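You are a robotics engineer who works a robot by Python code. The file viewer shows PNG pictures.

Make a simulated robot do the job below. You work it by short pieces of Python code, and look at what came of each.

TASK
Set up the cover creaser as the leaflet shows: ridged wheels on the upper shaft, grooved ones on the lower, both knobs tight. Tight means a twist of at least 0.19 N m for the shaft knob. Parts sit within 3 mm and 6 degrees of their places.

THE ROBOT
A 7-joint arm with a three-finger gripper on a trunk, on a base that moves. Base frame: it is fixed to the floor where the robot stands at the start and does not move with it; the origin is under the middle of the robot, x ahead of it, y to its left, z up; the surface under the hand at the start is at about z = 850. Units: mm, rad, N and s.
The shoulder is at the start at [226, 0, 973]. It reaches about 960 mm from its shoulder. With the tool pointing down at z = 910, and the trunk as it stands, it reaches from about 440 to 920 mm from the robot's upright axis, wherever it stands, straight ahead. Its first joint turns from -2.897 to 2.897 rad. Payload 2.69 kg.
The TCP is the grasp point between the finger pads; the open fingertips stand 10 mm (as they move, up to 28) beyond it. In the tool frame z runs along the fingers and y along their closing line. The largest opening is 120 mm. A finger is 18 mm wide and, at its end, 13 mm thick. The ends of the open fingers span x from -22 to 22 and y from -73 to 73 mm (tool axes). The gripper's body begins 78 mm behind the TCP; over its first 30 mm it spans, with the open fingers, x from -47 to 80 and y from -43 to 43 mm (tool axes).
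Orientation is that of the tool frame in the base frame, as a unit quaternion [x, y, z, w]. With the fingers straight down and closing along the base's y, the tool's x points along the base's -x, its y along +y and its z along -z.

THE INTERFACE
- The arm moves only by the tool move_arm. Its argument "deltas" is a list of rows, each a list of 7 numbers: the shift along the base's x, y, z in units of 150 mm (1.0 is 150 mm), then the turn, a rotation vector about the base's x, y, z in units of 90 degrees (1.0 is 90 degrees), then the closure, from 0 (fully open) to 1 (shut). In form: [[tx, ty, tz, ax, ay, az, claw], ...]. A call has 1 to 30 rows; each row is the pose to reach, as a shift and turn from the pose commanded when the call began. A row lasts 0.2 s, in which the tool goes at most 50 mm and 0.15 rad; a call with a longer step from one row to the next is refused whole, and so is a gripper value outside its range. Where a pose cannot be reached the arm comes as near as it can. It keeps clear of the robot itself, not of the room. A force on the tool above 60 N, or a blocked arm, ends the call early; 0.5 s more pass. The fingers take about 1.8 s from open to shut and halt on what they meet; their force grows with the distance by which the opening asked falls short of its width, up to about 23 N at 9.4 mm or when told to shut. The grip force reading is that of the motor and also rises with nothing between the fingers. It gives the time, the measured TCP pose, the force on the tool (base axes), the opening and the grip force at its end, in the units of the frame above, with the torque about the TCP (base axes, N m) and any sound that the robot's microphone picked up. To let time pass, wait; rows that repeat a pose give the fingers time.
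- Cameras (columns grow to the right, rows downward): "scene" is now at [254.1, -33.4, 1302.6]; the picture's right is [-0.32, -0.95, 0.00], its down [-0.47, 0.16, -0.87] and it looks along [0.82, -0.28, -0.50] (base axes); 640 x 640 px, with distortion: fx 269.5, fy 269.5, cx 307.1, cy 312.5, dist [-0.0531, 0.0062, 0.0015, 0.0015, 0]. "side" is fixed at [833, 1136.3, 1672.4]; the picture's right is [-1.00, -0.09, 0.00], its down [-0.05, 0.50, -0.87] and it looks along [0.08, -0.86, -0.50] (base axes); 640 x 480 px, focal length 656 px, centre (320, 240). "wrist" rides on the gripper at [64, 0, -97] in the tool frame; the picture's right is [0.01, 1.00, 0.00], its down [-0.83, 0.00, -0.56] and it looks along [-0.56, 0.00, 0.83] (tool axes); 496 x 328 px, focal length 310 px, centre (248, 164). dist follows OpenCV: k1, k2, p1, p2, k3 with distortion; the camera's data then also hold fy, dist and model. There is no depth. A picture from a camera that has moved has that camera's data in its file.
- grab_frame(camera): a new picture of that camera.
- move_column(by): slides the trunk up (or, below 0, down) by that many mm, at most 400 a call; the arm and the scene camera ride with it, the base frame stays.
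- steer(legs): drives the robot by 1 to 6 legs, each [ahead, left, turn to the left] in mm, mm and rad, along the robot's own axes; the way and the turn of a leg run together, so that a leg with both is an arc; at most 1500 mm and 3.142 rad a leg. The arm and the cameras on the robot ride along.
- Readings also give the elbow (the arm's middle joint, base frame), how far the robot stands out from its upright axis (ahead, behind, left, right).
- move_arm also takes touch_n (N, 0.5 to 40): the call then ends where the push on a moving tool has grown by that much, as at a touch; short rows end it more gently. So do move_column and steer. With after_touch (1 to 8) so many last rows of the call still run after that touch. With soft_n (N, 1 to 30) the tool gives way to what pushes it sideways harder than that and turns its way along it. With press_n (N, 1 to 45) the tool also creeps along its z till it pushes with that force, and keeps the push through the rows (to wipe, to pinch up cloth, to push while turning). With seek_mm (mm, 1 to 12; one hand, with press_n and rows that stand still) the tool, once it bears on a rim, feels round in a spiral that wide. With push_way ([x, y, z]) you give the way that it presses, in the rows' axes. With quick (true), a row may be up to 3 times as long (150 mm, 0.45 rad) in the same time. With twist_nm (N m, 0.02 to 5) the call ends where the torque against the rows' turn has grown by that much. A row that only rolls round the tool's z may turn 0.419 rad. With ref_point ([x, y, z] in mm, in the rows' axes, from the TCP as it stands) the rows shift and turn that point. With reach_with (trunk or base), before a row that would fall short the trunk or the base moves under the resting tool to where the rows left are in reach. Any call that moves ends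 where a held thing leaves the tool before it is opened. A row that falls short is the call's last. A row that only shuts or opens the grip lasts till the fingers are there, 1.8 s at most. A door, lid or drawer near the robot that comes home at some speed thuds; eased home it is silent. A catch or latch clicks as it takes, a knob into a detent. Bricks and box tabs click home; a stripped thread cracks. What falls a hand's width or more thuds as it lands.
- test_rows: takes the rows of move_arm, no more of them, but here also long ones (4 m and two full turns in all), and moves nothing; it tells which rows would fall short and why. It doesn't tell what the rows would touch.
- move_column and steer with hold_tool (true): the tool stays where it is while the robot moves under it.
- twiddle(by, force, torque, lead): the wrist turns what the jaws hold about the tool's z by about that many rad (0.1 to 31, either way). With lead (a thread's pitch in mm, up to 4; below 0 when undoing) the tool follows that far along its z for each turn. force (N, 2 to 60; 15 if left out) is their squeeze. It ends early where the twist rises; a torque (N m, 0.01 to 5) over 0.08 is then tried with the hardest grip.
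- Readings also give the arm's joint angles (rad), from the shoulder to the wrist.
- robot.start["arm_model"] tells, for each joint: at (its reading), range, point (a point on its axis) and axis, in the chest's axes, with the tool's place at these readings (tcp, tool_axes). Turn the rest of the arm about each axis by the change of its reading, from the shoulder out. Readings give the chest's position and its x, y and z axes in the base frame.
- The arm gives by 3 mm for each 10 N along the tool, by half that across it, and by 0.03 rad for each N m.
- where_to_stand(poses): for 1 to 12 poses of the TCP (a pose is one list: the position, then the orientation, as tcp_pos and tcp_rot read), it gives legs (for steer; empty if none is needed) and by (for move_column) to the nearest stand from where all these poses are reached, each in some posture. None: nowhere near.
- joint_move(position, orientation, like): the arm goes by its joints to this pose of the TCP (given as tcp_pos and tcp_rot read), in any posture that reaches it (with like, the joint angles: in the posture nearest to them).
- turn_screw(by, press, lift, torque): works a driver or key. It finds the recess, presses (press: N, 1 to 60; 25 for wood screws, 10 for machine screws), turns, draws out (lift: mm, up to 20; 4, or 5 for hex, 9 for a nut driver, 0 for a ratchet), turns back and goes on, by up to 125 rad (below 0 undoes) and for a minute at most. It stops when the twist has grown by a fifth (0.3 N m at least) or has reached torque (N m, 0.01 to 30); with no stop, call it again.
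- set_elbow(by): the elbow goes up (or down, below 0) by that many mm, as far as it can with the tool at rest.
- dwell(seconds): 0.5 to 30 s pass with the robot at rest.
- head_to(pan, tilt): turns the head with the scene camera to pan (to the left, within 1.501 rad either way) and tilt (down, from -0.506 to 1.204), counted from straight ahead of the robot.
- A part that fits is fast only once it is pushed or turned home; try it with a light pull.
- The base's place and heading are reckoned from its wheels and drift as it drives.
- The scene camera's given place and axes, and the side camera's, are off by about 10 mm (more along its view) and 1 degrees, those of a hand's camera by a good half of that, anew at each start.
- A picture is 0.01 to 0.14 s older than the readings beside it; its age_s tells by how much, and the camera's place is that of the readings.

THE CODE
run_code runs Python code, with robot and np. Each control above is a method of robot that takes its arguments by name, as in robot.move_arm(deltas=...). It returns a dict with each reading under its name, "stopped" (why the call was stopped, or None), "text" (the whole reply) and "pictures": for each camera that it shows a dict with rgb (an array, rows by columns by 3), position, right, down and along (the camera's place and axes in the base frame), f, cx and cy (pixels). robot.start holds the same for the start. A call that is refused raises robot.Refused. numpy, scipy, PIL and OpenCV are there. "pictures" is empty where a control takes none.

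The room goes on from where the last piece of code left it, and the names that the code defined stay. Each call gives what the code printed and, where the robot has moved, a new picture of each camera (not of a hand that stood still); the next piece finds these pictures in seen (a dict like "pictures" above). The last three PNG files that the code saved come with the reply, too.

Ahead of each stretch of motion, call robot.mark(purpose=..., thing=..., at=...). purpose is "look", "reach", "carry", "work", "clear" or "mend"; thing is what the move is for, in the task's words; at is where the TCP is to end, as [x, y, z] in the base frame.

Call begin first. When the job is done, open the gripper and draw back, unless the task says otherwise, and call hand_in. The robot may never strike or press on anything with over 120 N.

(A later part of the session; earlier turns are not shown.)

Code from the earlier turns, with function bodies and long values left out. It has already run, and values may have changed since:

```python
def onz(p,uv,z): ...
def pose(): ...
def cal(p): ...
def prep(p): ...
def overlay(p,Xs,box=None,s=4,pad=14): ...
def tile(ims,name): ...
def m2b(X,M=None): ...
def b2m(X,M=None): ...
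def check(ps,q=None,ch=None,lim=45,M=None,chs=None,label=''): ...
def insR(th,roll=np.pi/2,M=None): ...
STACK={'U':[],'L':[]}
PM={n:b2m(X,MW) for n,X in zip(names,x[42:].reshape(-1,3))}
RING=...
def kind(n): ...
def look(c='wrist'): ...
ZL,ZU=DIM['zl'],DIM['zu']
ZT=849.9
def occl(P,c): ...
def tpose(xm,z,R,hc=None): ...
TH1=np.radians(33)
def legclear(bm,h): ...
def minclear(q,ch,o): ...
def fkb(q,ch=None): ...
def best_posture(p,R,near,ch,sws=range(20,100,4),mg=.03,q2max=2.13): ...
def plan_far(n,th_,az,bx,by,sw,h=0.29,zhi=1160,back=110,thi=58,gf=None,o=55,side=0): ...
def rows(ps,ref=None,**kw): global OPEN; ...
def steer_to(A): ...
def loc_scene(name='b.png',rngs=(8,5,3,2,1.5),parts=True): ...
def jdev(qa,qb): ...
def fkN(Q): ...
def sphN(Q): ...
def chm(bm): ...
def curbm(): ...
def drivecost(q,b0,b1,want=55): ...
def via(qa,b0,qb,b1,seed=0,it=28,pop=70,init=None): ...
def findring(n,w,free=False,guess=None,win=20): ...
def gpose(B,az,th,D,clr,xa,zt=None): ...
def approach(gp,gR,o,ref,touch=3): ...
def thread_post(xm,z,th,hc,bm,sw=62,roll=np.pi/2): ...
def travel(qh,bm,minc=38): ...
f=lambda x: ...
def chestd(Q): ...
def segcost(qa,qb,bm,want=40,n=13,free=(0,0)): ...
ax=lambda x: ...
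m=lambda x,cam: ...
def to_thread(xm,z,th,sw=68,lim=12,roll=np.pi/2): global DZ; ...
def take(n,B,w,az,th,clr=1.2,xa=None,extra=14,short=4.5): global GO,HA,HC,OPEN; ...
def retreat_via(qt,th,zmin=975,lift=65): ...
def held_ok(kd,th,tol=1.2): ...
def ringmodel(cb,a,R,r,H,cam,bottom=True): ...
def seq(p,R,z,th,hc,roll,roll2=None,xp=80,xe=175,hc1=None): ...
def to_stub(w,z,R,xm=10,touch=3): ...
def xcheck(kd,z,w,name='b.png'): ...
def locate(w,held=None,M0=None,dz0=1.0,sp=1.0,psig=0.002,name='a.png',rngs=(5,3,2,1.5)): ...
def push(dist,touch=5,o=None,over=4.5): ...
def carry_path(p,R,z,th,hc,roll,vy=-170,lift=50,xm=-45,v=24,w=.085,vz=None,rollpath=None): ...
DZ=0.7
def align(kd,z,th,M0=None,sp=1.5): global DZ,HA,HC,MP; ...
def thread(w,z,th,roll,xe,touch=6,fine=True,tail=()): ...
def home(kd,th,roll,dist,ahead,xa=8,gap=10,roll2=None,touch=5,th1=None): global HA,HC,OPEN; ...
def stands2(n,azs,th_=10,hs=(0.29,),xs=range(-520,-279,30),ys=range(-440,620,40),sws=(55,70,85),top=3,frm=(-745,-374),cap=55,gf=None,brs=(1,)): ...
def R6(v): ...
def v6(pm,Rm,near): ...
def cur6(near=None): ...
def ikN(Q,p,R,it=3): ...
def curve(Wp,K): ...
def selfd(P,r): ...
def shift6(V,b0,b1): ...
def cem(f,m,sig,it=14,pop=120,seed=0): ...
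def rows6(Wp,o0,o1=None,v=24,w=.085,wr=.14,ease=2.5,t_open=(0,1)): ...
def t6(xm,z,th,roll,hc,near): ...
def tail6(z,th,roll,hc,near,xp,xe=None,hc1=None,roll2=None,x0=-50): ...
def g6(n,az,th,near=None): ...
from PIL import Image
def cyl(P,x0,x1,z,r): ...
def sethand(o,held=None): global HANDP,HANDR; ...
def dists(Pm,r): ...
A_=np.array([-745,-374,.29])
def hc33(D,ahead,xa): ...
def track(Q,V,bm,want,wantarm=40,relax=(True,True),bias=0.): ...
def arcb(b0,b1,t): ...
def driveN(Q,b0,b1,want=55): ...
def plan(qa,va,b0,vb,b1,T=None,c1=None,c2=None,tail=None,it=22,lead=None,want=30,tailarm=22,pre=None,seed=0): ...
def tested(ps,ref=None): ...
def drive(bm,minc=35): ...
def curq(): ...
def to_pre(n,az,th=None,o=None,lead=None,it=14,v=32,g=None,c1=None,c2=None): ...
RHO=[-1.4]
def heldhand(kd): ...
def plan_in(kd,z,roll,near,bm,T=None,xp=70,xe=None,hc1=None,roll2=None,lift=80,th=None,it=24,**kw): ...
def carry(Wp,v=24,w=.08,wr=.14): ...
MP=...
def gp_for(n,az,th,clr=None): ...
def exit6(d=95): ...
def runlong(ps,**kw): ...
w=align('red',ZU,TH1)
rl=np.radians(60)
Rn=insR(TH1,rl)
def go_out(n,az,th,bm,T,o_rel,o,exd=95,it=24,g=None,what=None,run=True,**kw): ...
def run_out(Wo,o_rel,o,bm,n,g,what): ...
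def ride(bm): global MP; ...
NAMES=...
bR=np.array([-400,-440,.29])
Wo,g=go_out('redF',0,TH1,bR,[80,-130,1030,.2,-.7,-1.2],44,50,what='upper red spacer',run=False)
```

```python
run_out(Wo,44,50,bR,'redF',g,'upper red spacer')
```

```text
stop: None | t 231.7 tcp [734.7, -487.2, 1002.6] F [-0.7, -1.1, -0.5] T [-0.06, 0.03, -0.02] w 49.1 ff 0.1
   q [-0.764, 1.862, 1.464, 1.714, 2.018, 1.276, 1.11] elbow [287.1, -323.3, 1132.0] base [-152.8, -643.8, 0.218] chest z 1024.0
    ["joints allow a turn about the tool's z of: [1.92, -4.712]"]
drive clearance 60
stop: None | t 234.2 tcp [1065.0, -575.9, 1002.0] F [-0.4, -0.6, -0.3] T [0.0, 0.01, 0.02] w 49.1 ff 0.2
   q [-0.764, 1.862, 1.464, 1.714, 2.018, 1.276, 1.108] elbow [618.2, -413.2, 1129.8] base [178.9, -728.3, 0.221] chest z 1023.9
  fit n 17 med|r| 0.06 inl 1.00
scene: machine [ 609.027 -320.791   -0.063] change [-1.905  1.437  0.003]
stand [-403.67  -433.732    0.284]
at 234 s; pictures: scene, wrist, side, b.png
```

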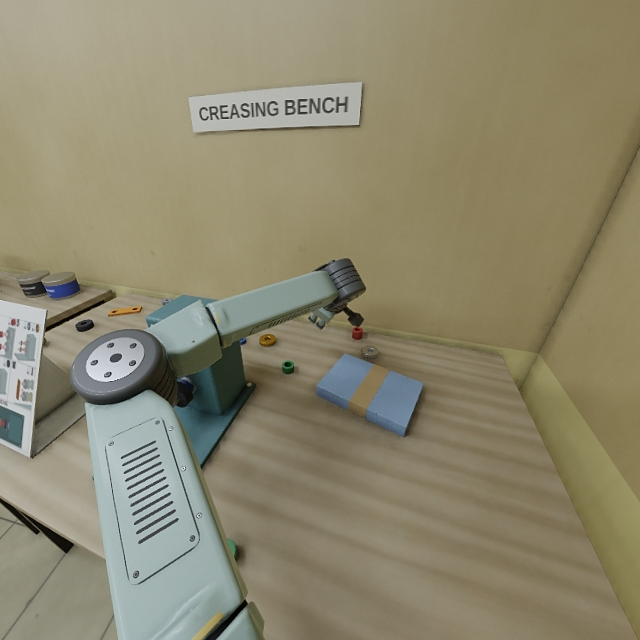

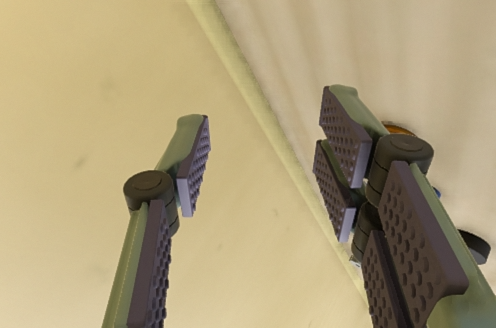

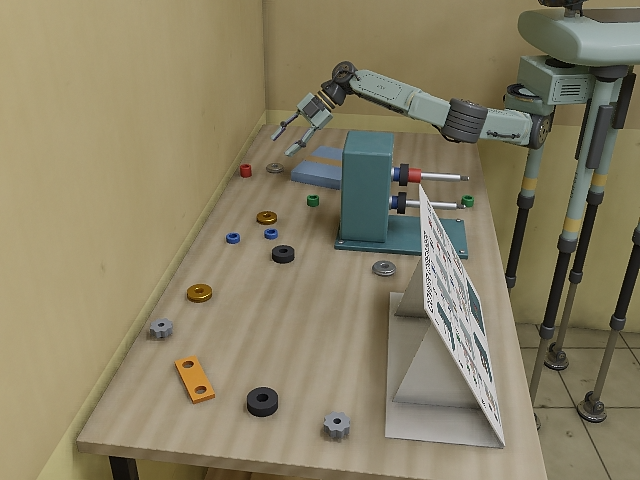

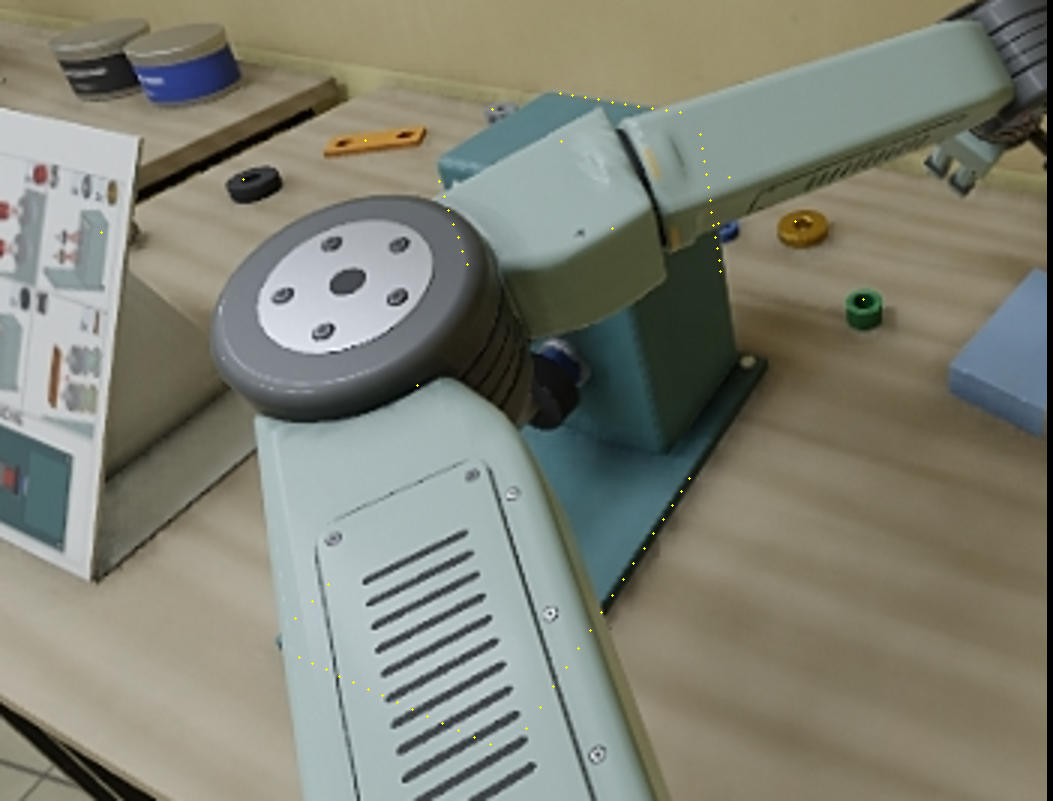

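```python
w=to_pre('redF',0,TH1,o=50);B,im=findring('redF',w);tile([im],'a.png');print(b2m(B))
p=prep(cal(w));L=m2b([[x,y,ZT] for x in(630,640,650) for y in np.arange(-400,-200,8)]);tile([overlay(p,[L],box=(130,40,400,240),s=4)],'b.png')
```

```text
plan cost 1.01
   {'arm': 49.01, 'hand': 41.39, 'short': 0.0, 'mg': 0.28, 'self': 52.23, 'len': 153.28, 'step': 0.07}
   {'arm': 62.02, 'hand': 2.97, 'short': 0.0, 'mg': 0.29, 'self': 85.51, 'len': 58.0, 'step': 0.09}
   q [-0.39  1.75  1.56  1.12  1.68  1.14  2.64] [-0.29  1.67  1.6   0.95  1.7   1.08  2.72]
   ctrl [[507, -254, 979, 0.2, -0.7, -0.8], [543, -282, 955, 0.1, -0.6, -0.4], [574, -305, 935, -0.0, -0.6, 0.0]]
stop: None | t 237.0 tcp [1162.0, -663.9, 936.6] F [-1.2, -0.3, 0.6] T [0.01, 0.0, -0.01] w 49.1 ff 0.0
   q [-0.4, 1.766, 1.562, 1.138, 1.667, 1.148, 2.628] elbow [706.2, -504.0, 1092.1] base [179.4, -728.5, 0.221] chest z 1024.0
    ["joints allow a turn about the tool's z of: [0.349, -5.76]"]
  fit n 69 med|r| 0.11 inl 1.00
redF at [1199.69 -670.63   16.88    9.92   28.79  849.29] shift [-3.54 -6.48]
[ 611.48 -312.03  849.29]
at 237 s; pictures: scene, wrist, side, a.png, b.png
```

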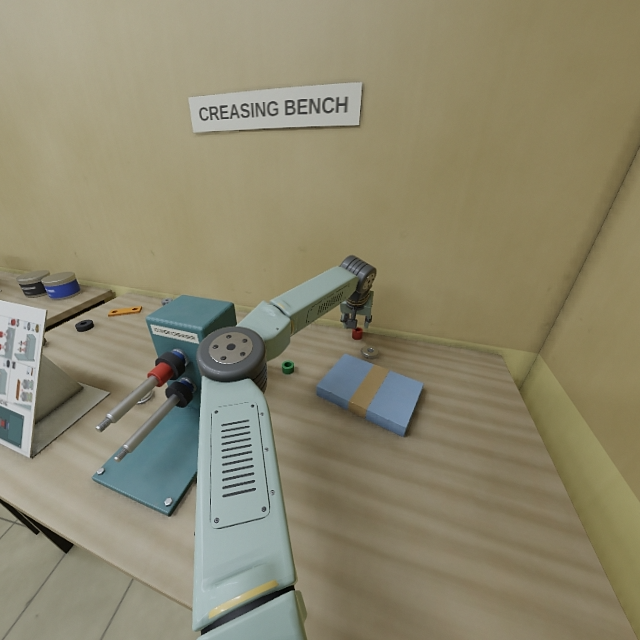

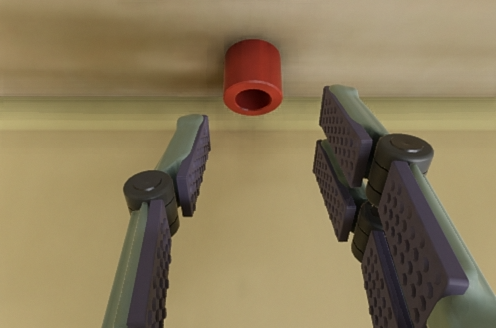

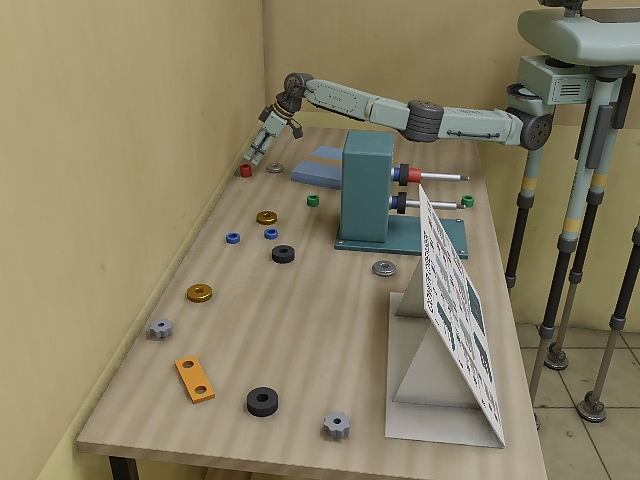

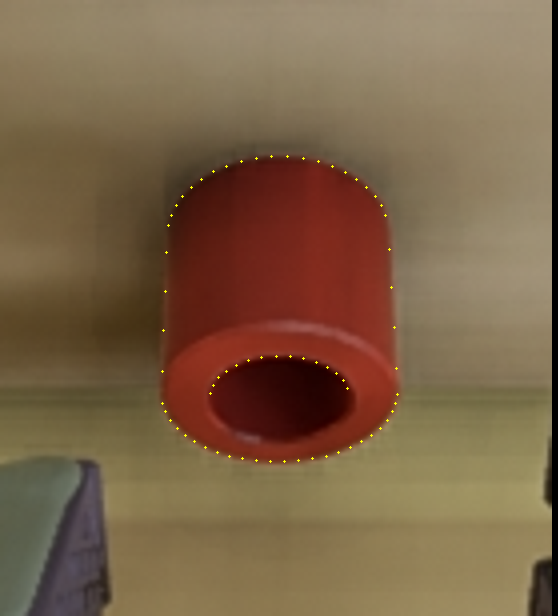

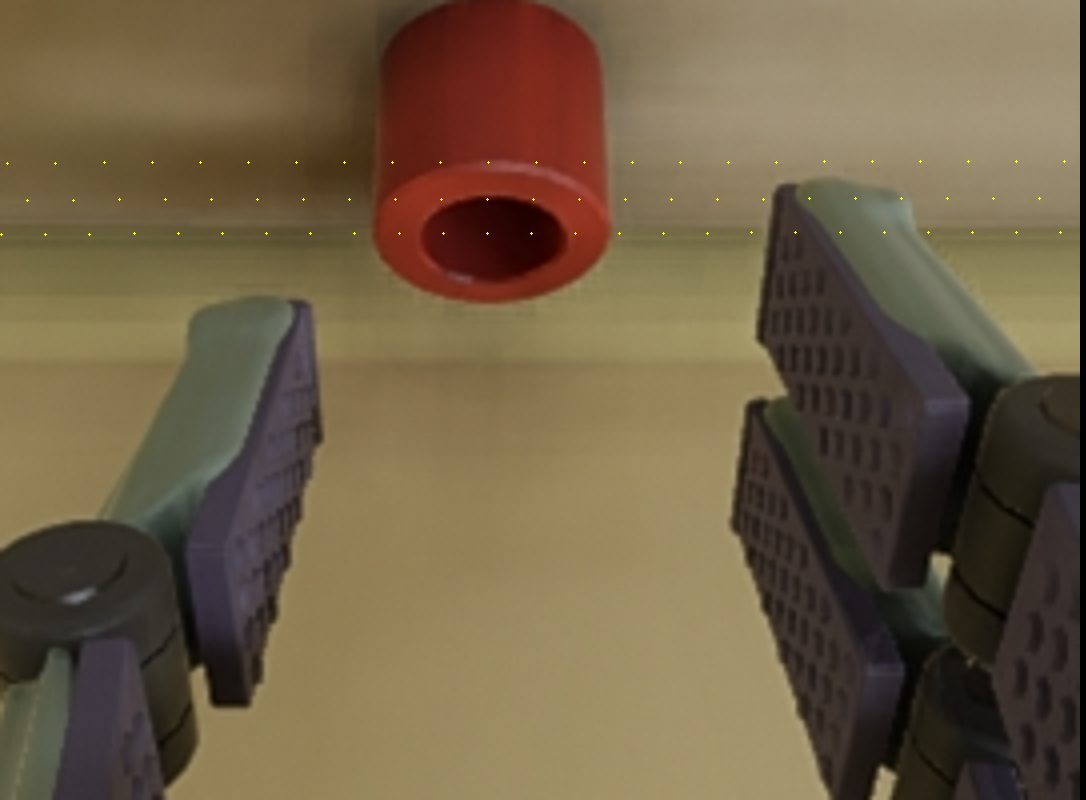

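```python
B[2]=849.6;w,im=take('redF',B,w,MP[2],TH1,clr=1.5,xa=7,extra=16,short=None);tile([im],'a.png')
MP[1]-=5
Wi,qi=plan_in('red',ZL,-85,-4.2,A_,T=[470,-290,1010,.1,-.7,-1.9],xp=142,th=TH1,lift=70)
```

```text
stop: None | t 239.3 tcp [1190.6, -667.2, 885.7] F [-0.2, -0.1, -0.6] T [-0.03, 0.01, 0.01] w 33.5 ff 22.9
   q [-0.304, 1.691, 1.607, 0.986, 1.698, 1.086, 2.684] elbow [728.9, -533.3, 1067.8] base [179.4, -728.5, 0.221] chest z 1023.9
    ["joints allow a turn about the tool's z of: [0.175, -5.76]"]
  fit n 54 med|r| 0.16 inl 0.91
in hand [12.96  -0.118 35.162] d [ 0.693 -0.118 -0.947] tilt [0.02  0.153]
plan cost 3.64
   {'arm': 43.84, 'hand': 13.63, 'short': 1.11, 'mg': 0.29, 'self': 54.34, 'len': 211.84, 'step': 0.16}
   {'drive': 55.81}
   {'arm': 121.15, 'hand': 30.46, 'short': 0.0, 'mg': 0.32, 'self': 18.61, 'len': 285.5, 'step': 0.13}
   {'arm': 48.11, 'hand': -30.61, 'short': 0.0, 'mg': 0.66, 'self': 38.22, 'len': 192.0, 'step': 0.17}
   q [-0.72  1.85  1.41  1.46  1.48  1.33  0.93] [-1.61  1.02  1.28  1.74  0.83  0.97 -0.38] [-1.05  1.15  1.15  1.21  0.79  0.89 -0.24]
   ctrl [[602, -304, 956, 0.0, -0.6, -0.0], [512, -277, 981, -0.0, -0.5, -1.0], [453, -250, 998, -0.1, -0.5, -1.7]]
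   ctrl [[-9, -100, 975, -0.5, -0.8, -2.9], [-87, 8, 945, -0.8, -1.3, -4.1]]
at 239 s; pictures: scene, wrist, side, a.png
```

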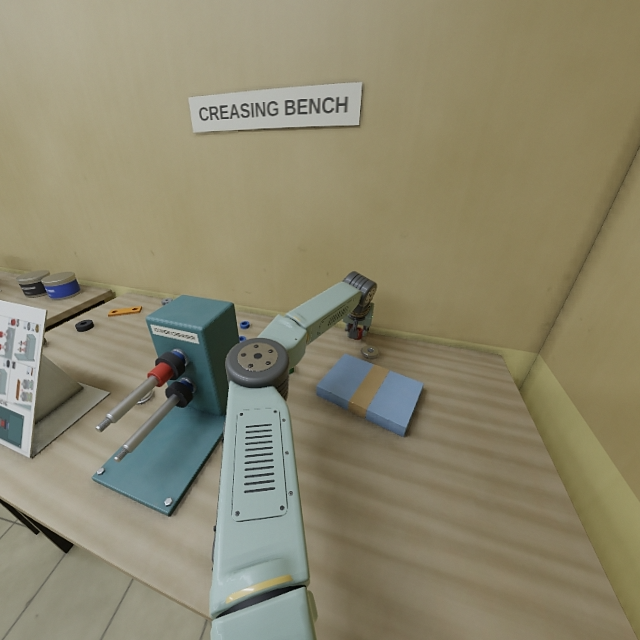

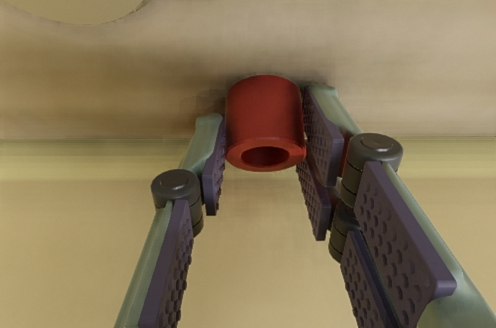

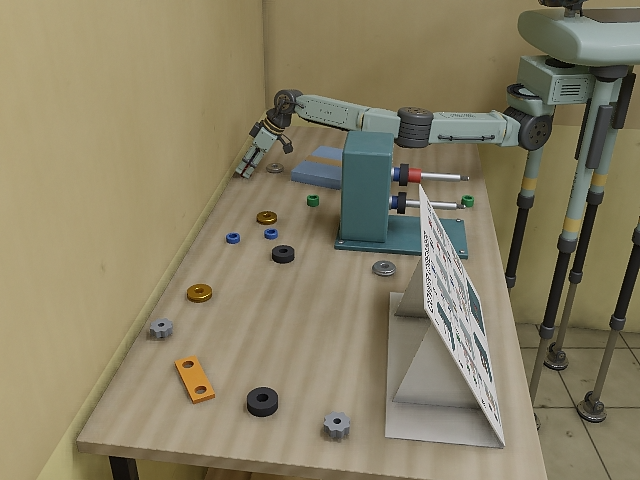

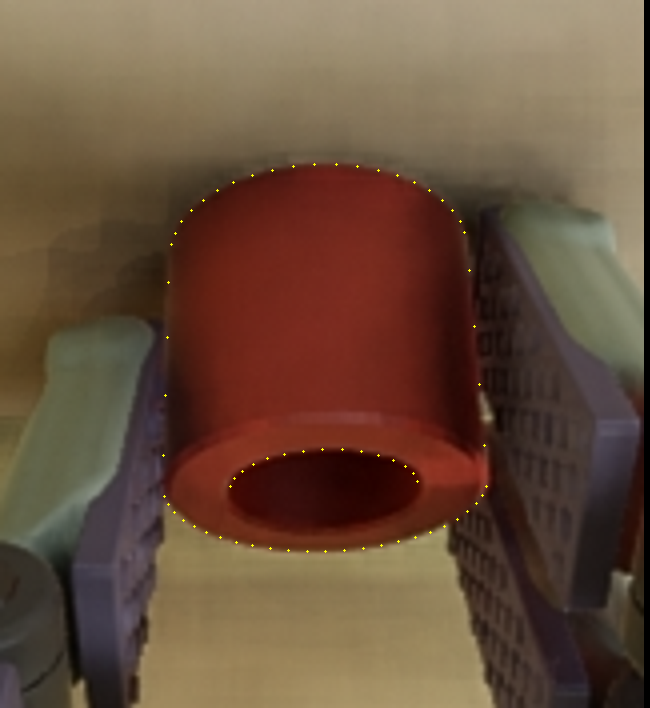

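```python
def come_in(kd,z,roll,near,th,Wi,bm,tol=1.6,**kw):
    robot.mark(purpose='carry',thing=NAMES[kd]+' to the '+('upper' if z>1000 else 'lower')+' shaft',at=[float(v) for v in m2b(Wi[-1][-1][:3])])
    carry(Wi[0]);ok,im=held_ok(kd,th,tol);tile([im],'c.png');assert ok,'grip moved'
    if len(Wi)>1:
        ride(bm);Wj,qj=plan_in(kd,z,roll,near,bm,lift=0,th=th,it=16,**kw);carry(Wj[0])
    return align(kd,z,th,sp=3)
w=come_in('red',ZL,-85,-4.2,TH1,Wi,A_,xp=142)
```

```text
rows 17
stop: None | t 243.1 tcp [1048.1, -605.7, 998.7] F [0.1, 0.2, -0.3] T [0.02, 0.0, 0.01] w 33.5 ff 22.5
   q [-0.716, 1.852, 1.396, 1.461, 1.48, 1.344, 0.929] elbow [632.1, -423.3, 1128.9] base [179.4, -728.5, 0.221] chest z 1024.1
    ["joints allow a turn about the tool's z of: [1.92, -4.014]"]
  fit n 55 med|r| 0.11 inl 0.98
in hand [12.752 -0.177 35.482] d [-0.207 -0.06   0.319] tilt [0.394 0.054]
held: edge points 55
drive clearance 59
stop: None | t 245.7 tcp [713.6, -526.7, 999.6] F [0.7, -1.0, 0.2] T [0.02, -0.01, 0.0] w 33.5 ff 22.7
   q [-0.716, 1.852, 1.398, 1.459, 1.48, 1.344, 0.93] elbow [299.0, -347.9, 1129.1] base [-154.1, -652.8, 0.226] chest z 1025.1
  fit n 46 med|r| 0.10 inl 1.00
scene: machine [ 613.395 -324.846   -0.071] change [ 4.368  0.946 -0.008]
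stand [-742.229 -381.704    0.297]
plan cost 2.24
   {'arm': 120.67, 'hand': 32.64, 'short': 0.0, 'mg': 0.32, 'self': 19.58, 'len': 290.1, 'step': 0.09}
   {'arm': 48.06, 'hand': -30.61, 'short': 0.0, 'mg': 0.64, 'self': 39.13, 'len': 192.0, 'step': 0.17}
   q [-1.6   1.03  1.27  1.73  0.82  0.98 -0.37] [-1.05  1.16  1.14  1.19  0.78  0.9  -0.23]
   ctrl [[34, -134, 986, -0.4, -0.7, -2.4], [-35, -67, 966, -0.7, -0.9, -3.3], [-87, 8, 945, -0.8, -1.3, -4.1]]
rows 22
stop: None | t 250.5 tcp [526.0, -309.5, 943.6] F [0.0, 0.1, 0.1] T [-0.04, 0.01, 0.04] w 33.5 ff 23.3
   q [-1.614, 1.037, 1.271, 1.738, 0.813, 0.979, -0.377] elbow [14.4, -291.8, 849.7] base [-154.6, -652.7, 0.226] chest z 1025.1
    ["joints allow a turn about the tool's z of: [3.491, -3.665]"]
  fit n 56 med|r| 0.14 inl 1.00
in hand [12.883 -0.156 35.424] d [-0.077 -0.038  0.261] tilt [0.272 0.127]
  fit n 32 med|r| 0.21 inl 0.84
machine [ 612.513 -326.777   -0.071    0.625] change [-0.882 -1.931 -0.   ]
ring face [-49.228   1.885  -1.497]
at 250 s; pictures: scene, wrist, side, c.png, a.png, b.png
```

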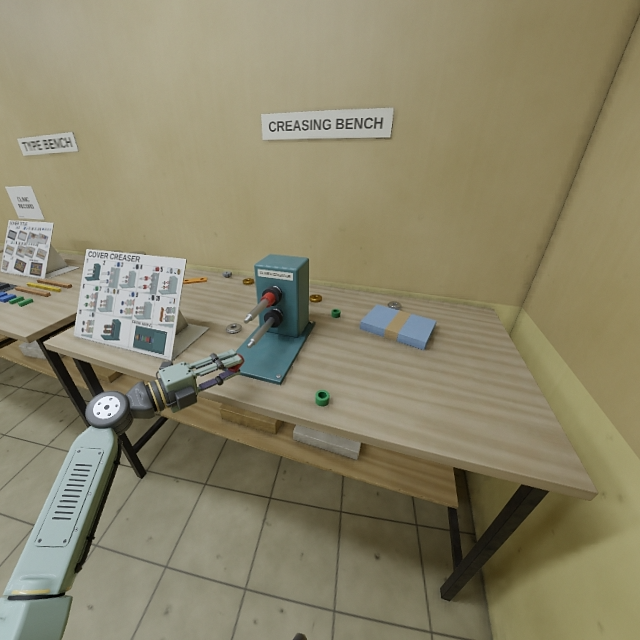

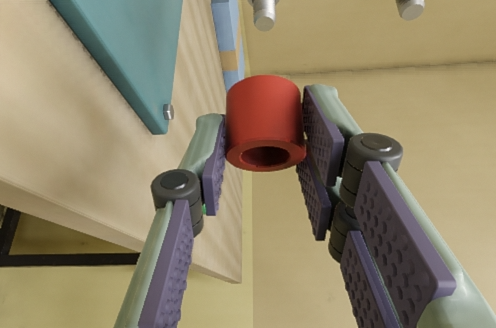

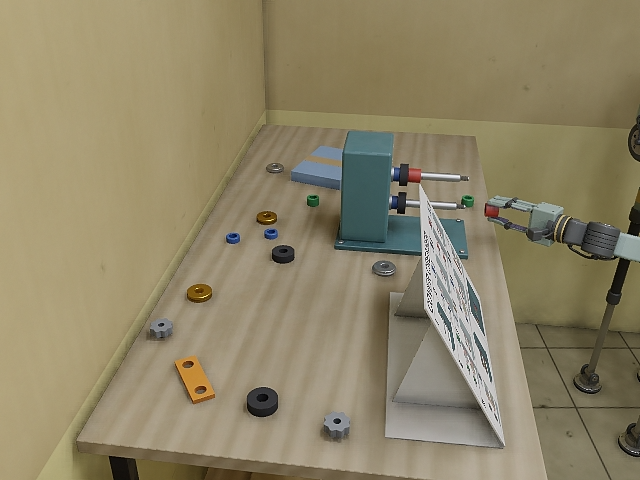

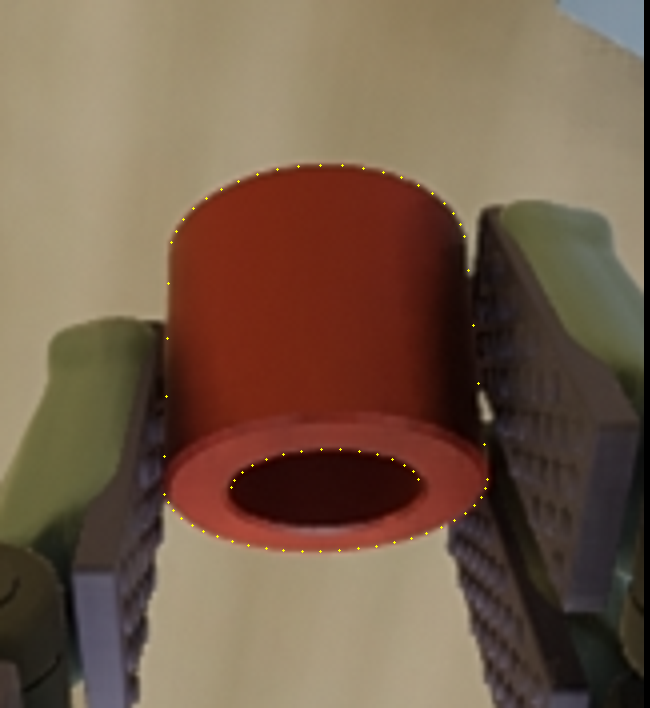

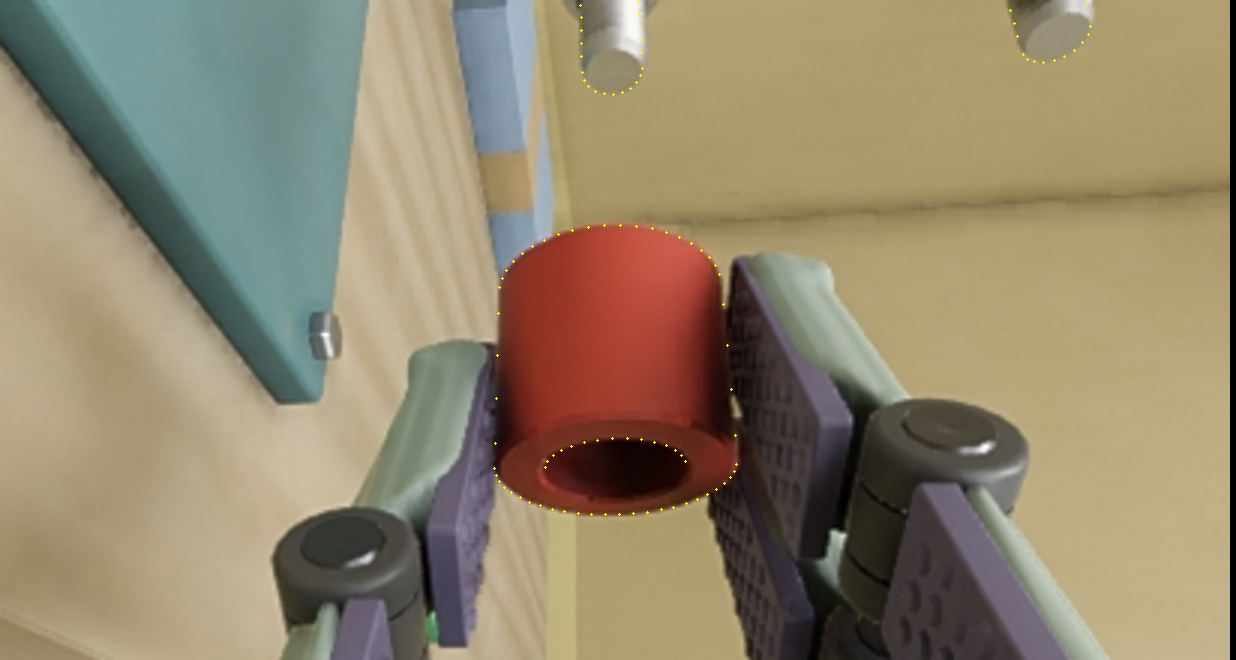

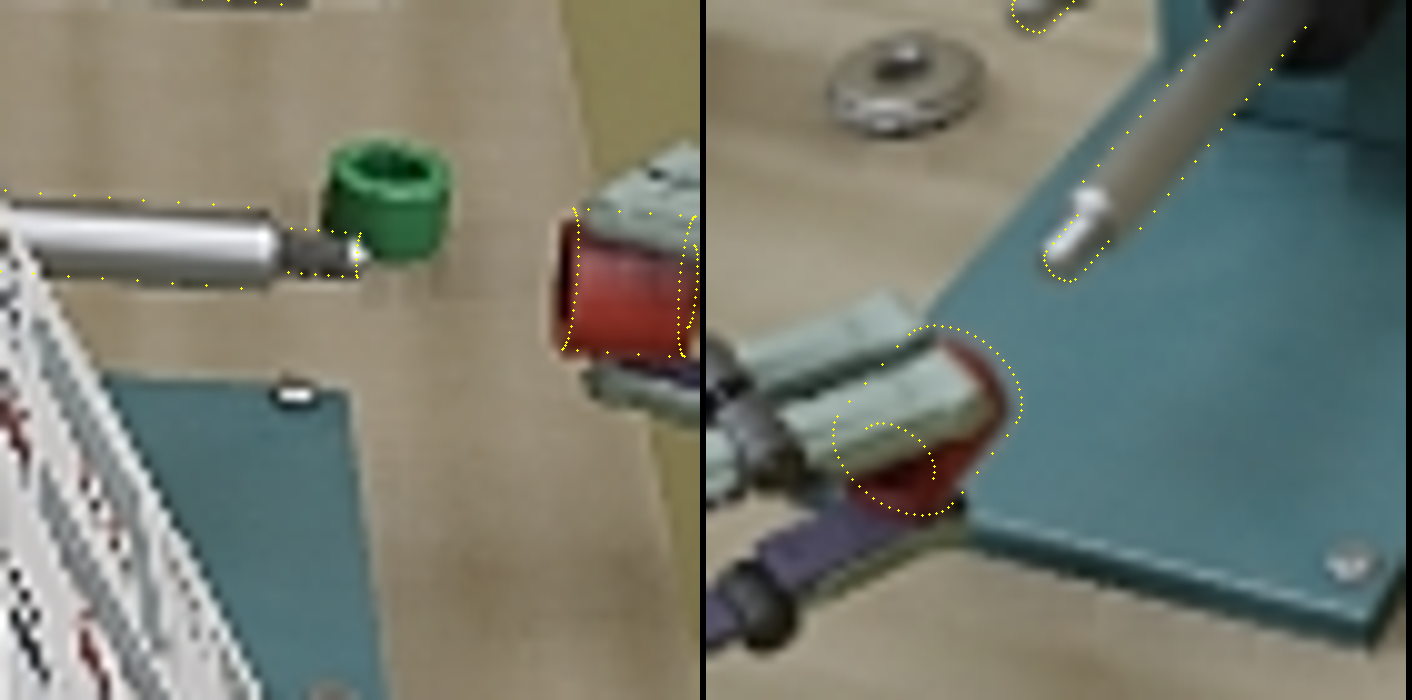

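```python
rl=np.radians(-85);MP[1]-=.5;DZ-=.5;Rn=insR(TH1,rl);check([(tpose(x,ZL,Rn),Rn,34) for x in np.linspace(-40,143,10)],lim=20)
robot.mark(purpose='work',thing='slide red spacer home on the lower shaft',at=[float(v) for v in tpose(142,ZL,Rn)])
r,xm=thread(w,ZL,TH1,rl,140,touch=10,tail=(141.5,143,144.5,146))
```

```text
n 10 err 0.0 q [-1.06  1.16  1.15  1.22  0.78  0.89 -0.25] margin [1.27 1.   1.3  0.84 2.04 1.04 2.62] maxstep 0.08 elbow [ 190. -289.  896.] {('shaftL', 'knuckle'): (9, 7), ('shaftL', 'box'): (7, 9)}
stop: stopped in row 25: the force on the tool changed by as much as was asked; the commanded pose now lies on the row's line, as far along as the tool got | t 260.3 tcp [718.7, -325.8, 946.7] F [-2.3, 0.1, 0.7] T [-0.01, -0.04, -0.03] w 33.5 ff 23.2
   q [-1.07, 1.162, 1.152, 1.23, 0.784, 0.892, -0.251] elbow [191.8, -288.6, 894.4] base [-154.4, -652.6, 0.226] chest z 1025.1
    ["joints allow a turn about the tool's z of: [3.316, -3.665]", "stopped in row 25: the force on the tool changed by as much as was asked; the commanded pose now lies on the row's line, as far along as the tool got"]
ring face at 142.5
at 260 s; pictures: scene, wrist, side
```

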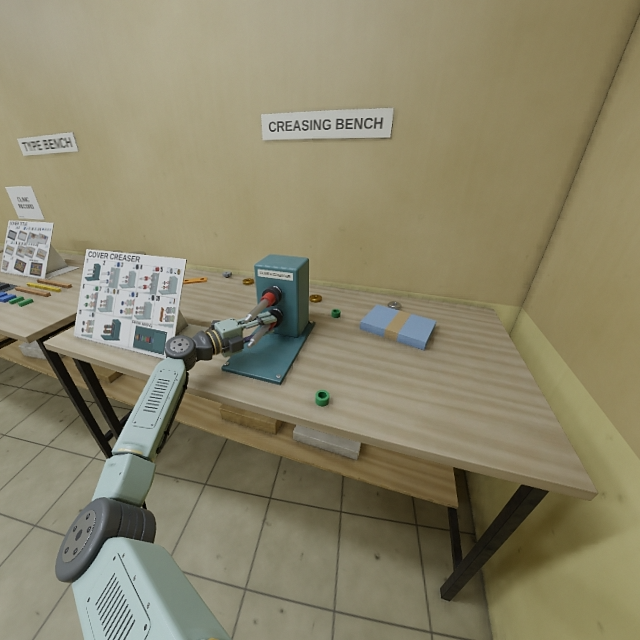

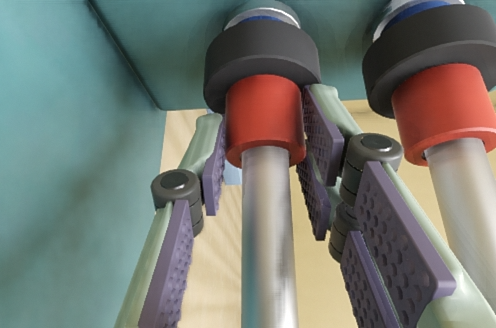

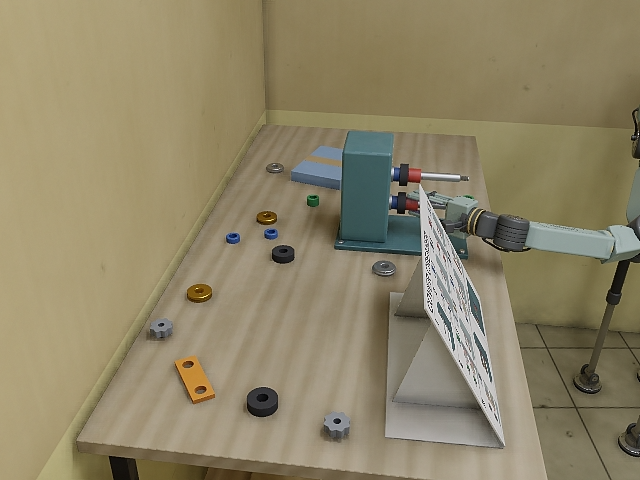

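```python
STACK['L'].append((30,17));sethand(66)
stands2('steel2',[0,30,60,90,120],8,hs=(0.29,0.55),xs=range(-700,-399,30),ys=range(-440,100,40),sws=(40,55,70,85,100),top=10,cap=60)
stands2('brass1',[-30,0,30,60,90],8,hs=(0.29,0.,-.3),xs=range(-460,-279,30),ys=range(-440,300,40),sws=(40,55,70,85,100),top=10,cap=60)
```

```text
steel2 az,h,bx,by,sw (30, 0.55, -640, -280, 100) arm 34 hand 2 [-0.37  1.61  1.36  0.88  1.74  1.63  2.67]
steel2 az,h,bx,by,sw (30, 0.55, -640, -240, 100) arm 35 hand 2 [-0.38  1.6   1.36  1.01  1.74  1.65  2.55]
steel2 az,h,bx,by,sw (30, 0.55, -610, -280, 100) arm 34 hand 2 [-0.48  1.59  1.36  1.07  1.73  1.65  2.6 ]
steel2 az,h,bx,by,sw (30, 0.55, -610, -240, 100) arm 35 hand 2 [-0.48  1.58  1.35  1.18  1.73  1.67  2.49]
steel2 az,h,bx,by,sw (30, 0.55, -610, -320, 100) arm 34 hand 2 [-0.46  1.6   1.36  0.93  1.73  1.63  2.72]
steel2 az,h,bx,by,sw (30, 0.55, -610, -200, 100) arm 36 hand 2 [-0.47  1.58  1.35  1.27  1.73  1.68  2.38]
steel2 az,h,bx,by,sw (30, 0.55, -640, -200, 100) arm 36 hand 2 [-0.37  1.59  1.35  1.11  1.74  1.67  2.44]
steel2 az,h,bx,by,sw (30, 0.29, -640, -280, 100) arm 34 hand 2 [-0.68  1.61  1.36  0.83  1.73  1.62  2.78]
steel2 az,h,bx,by,sw (30, 0.55, -580, -200, 100) arm 37 hand 2 [-0.55  1.57  1.35  1.41  1.71  1.7   2.33]
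steel2 az,h,bx,by,sw (30, 0.55, -640, -160, 100) arm 36 hand 2 [-0.35  1.58  1.35  1.19  1.74  1.68  2.35]
brass1 az,h,bx,by,sw (60, 0.29, -310, 0, 55) arm 42 hand 2 [-0.15  2.07  1.97  1.42  1.14  1.34  1.26]
brass1 az,h,bx,by,sw (90, 0.29, -310, 0, 55) arm 42 hand 2 [-0.1   2.05  1.99  1.33  1.09  1.42  0.79]
brass1 az,h,bx,by,sw (90, 0.0, -310, 80, 55) arm 43 hand 2 [-0.37  2.05  1.98  1.36  1.09  1.42  0.75]
brass1 az,h,bx,by,sw (90, 0.29, -340, 80, 40) arm 41 hand 2 [0.24 2.08 2.32 1.04 0.84 1.39 0.88]
brass1 az,h,bx,by,sw (60, -0.3, -310, 120, 55) arm 41 hand 2 [-0.76  2.07  1.97  1.42  1.14  1.34  1.27]
brass1 az,h,bx,by,sw (90, -0.3, -310, 120, 55) arm 41 hand 2 [-0.71  2.05  1.99  1.33  1.09  1.42  0.8 ]
brass1 az,h,bx,by,sw (90, -0.3, -340, 200, 40) arm 42 hand 2 [-0.37  2.08  2.32  1.05  0.84  1.38  0.89]
brass1 az,h,bx,by,sw (90, 0.0, -310, -400, 40) arm 33 hand 2 [-0.85  2.04  2.35  0.92  0.86  1.31  1.76]
brass1 az,h,bx,by,sw (60, 0.0, -310, 80, 55) arm 37 hand 2 [-0.42  2.07  1.96  1.44  1.14  1.34  1.22]
brass1 az,h,bx,by,sw (90, -0.3, -310, 160, 55) arm 39 hand 2 [-0.62  2.04  2.    1.29  1.09  1.44  0.76]
at 260 s; pictures: none, as the robot has not moved
```

```python
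T8=np.radians(8);RING['steel']=(26,10,12);RING['brass']=(26,10,12);OUT={}
for az,bm,T in((30,(-600,-280,.29),[-20,90,1080,.0,-.6,-2.2]),(30,(-600,-320,.45),[-20,60,1100,.0,-.6,-2.2]),(60,(-560,-280,.29),[-20,60,1100,.0,-.6,-2.4])):
    print('==',az,bm);OUT[(az,bm)]=go_out('steel2',az,T8,np.array(bm),T,44,68,run=False,exd=110)
```

```text
== 30 (-600, -280, 0.29)
plan cost 2.20
   {'arm': 53.08, 'hand': 10.68, 'short': 0.0, 'mg': 0.52, 'self': 48.23, 'len': 179.95, 'step': 0.19}
   {'drive': 55.08}
   {'arm': 61.13, 'hand': 37.68, 'short': 0.0, 'mg': 0.32, 'self': 42.65, 'len': 91.23, 'step': 0.08}
   {'arm': 33.89, 'hand': 2.15, 'short': 0.0, 'mg': 0.32, 'self': 58.43, 'len': 58.0, 'step': 0.04}
   q [-1.35  1.61  1.21  1.66  1.48  1.28  1.27] [-0.85  1.75  1.45  1.06  1.53  1.64  2.69] [-0.85  1.67  1.49  1.07  1.58  1.56  2.68]
   ctrl [[13, 69, 952, -0.8, -1.3, -4.1], [-21, 81, 982, -0.4, -0.9, -3.0], [-47, 62, 994, -0.0, -0.6, -1.8]]
   ctrl [[128, 157, 979, -0.1, -0.3, -1.2], [170, 162, 939, 0.1, -0.1, -0.5]]
== 30 (-600, -320, 0.45)
plan cost 2.83
   {'arm': 52.58, 'hand': 10.79, 'short': 0.0, 'mg': 0.59, 'self': 47.78, 'len': 243.06, 'step': 0.22}
   {'drive': 55.53}
   {'arm': 59.44, 'hand': 31.95, 'short': 0.0, 'mg': 0.27, 'self': 54.89, 'len': 215.8, 'step': 0.11}
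   {'arm': 33.68, 'hand': 2.15, 'short': 0.0, 'mg': 0.27, 'self': 73.9, 'len': 58.0, 'step': 0.04}
   q [-1.43  1.43  1.05  1.68  1.23  1.42  1.13] [-0.64  1.73  1.41  0.96  1.59  1.66  2.73] [-0.64  1.65  1.45  0.98  1.63  1.58  2.73]
   ctrl [[13, 69, 952, -0.8, -1.3, -4.1], [-47, 72, 975, -0.6, -1.1, -3.4], [-102, 32, 1016, -0.4, -0.7, -2.0]]
   ctrl [[92, 161, 978, -0.1, -0.4, -1.3], [170, 162, 939, 0.1, -0.1, -0.5]]
== 60 (-560, -280, 0.29)
plan cost 2.77
   {'arm': 53.02, 'hand': 10.73, 'short': 0.0, 'mg': 0.43, 'self': 37.44, 'len': 196.26, 'step': 0.15}
   {'drive': 55.09}
   {'arm': 49.5, 'hand': 31.61, 'short': 0.0, 'mg': 0.34, 'self': 37.47, 'len': 79.7, 'step': 0.07}
   {'arm': 17.74, 'hand': 2.15, 'short': 4.26, 'mg': 0.38, 'self': 49.72, 'len': 58.0, 'step': 0.04}
   q [-1.32  1.7   1.24  1.65  1.47  1.42  1.12] [-0.94  1.78  1.47  1.23  1.53  1.67  2.09] [-0.95  1.7   1.52  1.25  1.59  1.59  2.08]
   ctrl [[13, 69, 952, -0.8, -1.3, -4.1], [-52, 69, 974, -0.5, -0.8, -2.9], [-66, 58, 997, 0.0, -0.5, -2.0]]
   ctrl [[141, 150, 974, -0.0, -0.3, -1.6], [174, 158, 939, 0.1, -0.1, -1.0]]
at 260 s; pictures: none, as the robot has not moved
```

```python
bS=np.array([-600,-280,.29]);Wo,g=OUT[(30,(-600,-280,.29))];run_out(Wo,44,68,bS,'steel2',g,'lower red spacer')
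```

```text
stop: None | t 265.7 tcp [569.1, -261.9, 992.1] F [0.6, 0.5, -0.8] T [0.03, 0.02, 0.01] w 70.1 ff 0.0
   q [-1.361, 1.618, 1.21, 1.667, 1.471, 1.293, 1.265] elbow [89.6, -244.5, 1054.5] base [-154.6, -652.7, 0.226] chest z 1025.1
    ["joints allow a turn about the tool's z of: [1.745, -4.363]"]
drive clearance 56
stop: None | t 267.5 tcp [723.6, -182.4, 991.6] F [0.3, 0.3, 0.1] T [-0.02, -0.02, -0.02] w 67.6 ff 0.0
   q [-1.365, 1.616, 1.208, 1.67, 1.473, 1.29, 1.265] elbow [245.6, -159.4, 1055.7] base [-4.5, -568.0, 0.216] chest z 1024.6
  fit n 69 med|r| 0.13 inl 0.97
scene: machine [ 614.943 -328.104   -0.073] change [ 2.43  -0.827 -0.002]
stand [-600.285 -284.461    0.289]
at 267 s; pictures: scene, wrist, side, b.png
```

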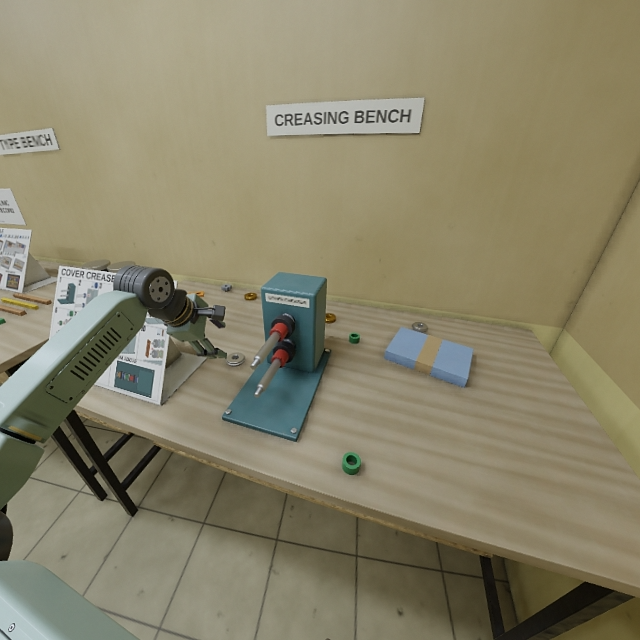

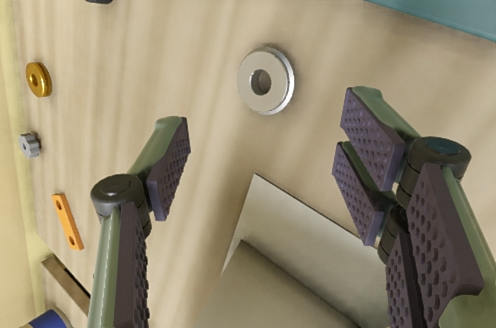

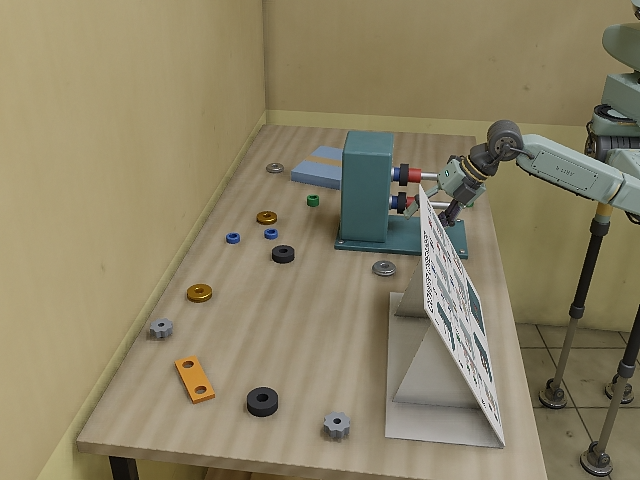

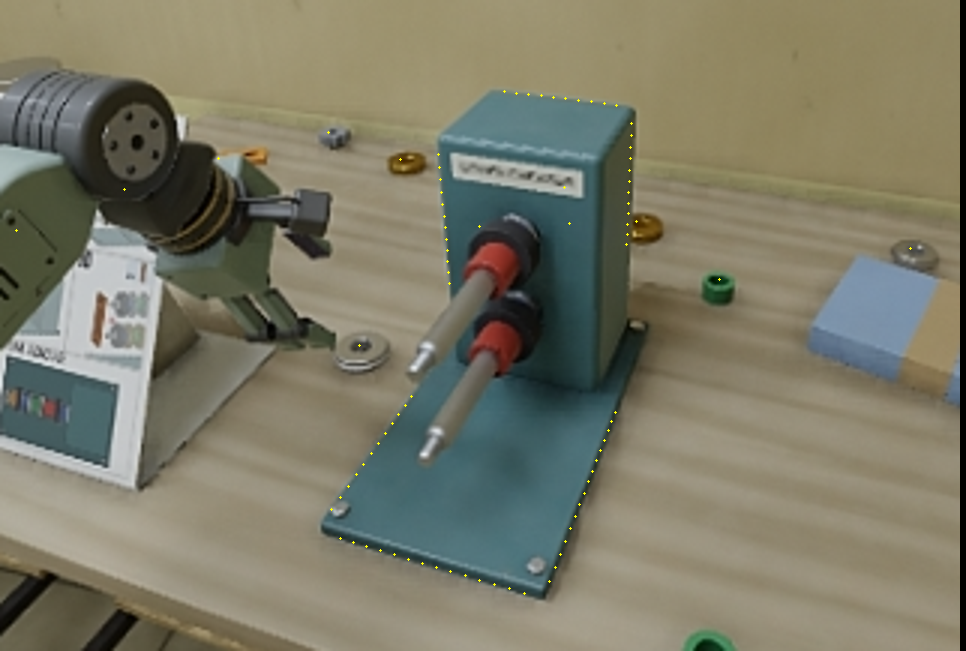

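```python
w1=look();VIEWS={'left1':(w1,MP.copy())};p=cal(w1)
for n,uv,z in(('brass2',(36,79),864),('knobA',(27,144),872),('plate',(66,221),858),('steel2',(261,82),864)): print(n,b2m(onz(p,uv,z)),PM[n])
w=to_pre('steel2',30,T8,o=70)
def crop(p,box,s): return np.array(Image.fromarray(np.clip(p['rgb'][box[1]:box[3],box[0]:box[2]],0,255).astype(np.uint8)).resize(((box[2]-box[0])*s,(box[3]-box[1])*s),Image.BICUBIC))
Image.fromarray(crop(w1,(225,35,310,125),8)).save('a.png');Image.fromarray(crop(w,(200,20,330,150),7)).save('b.png')
```

```text
brass2 [558.169 314.491 864.   ] [564.815 328.708 863.   ]
knobA [591.393 446.942 872.   ] [599.2   467.325 872.   ]
plate [499.608 571.747 858.   ] [496.536 587.76  858.   ]
steel2 [180.098 166.133 864.   ] [179.073 167.541 864.308]
plan cost 0.84
   {'arm': 61.86, 'hand': 40.45, 'short': 0.0, 'mg': 0.3, 'self': 43.36, 'len': 98.22, 'step': 0.07}
   {'arm': 33.82, 'hand': 2.35, 'short': 0.0, 'mg': 0.3, 'self': 58.21, 'len': 58.0, 'step': 0.04}
   q [-0.85  1.75  1.46  1.04  1.53  1.63  2.7 ] [-0.85  1.68  1.5   1.06  1.57  1.56  2.7 ]
   ctrl [[123, 156, 973, -0.0, -0.5, -1.4], [148, 159, 955, 0.0, -0.3, -0.9], [170, 162, 939, 0.1, -0.1, -0.5]]
stop: None | t 270.4 tcp [795.2, -178.8, 939.9] F [-0.2, 0.2, 0.7] T [0.06, -0.01, -0.01] w 68.3 ff 0.0
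   q [-0.862, 1.766, 1.454, 1.063, 1.518, 1.646, 2.69] elbow [415.9, -224.5, 1098.1] base [-4.0, -567.7, 0.216] chest z 1024.7
    ["joints allow a turn about the tool's z of: [0.175, -5.76]"]
at 270 s; pictures: scene, wrist, side, a.png, b.png
```

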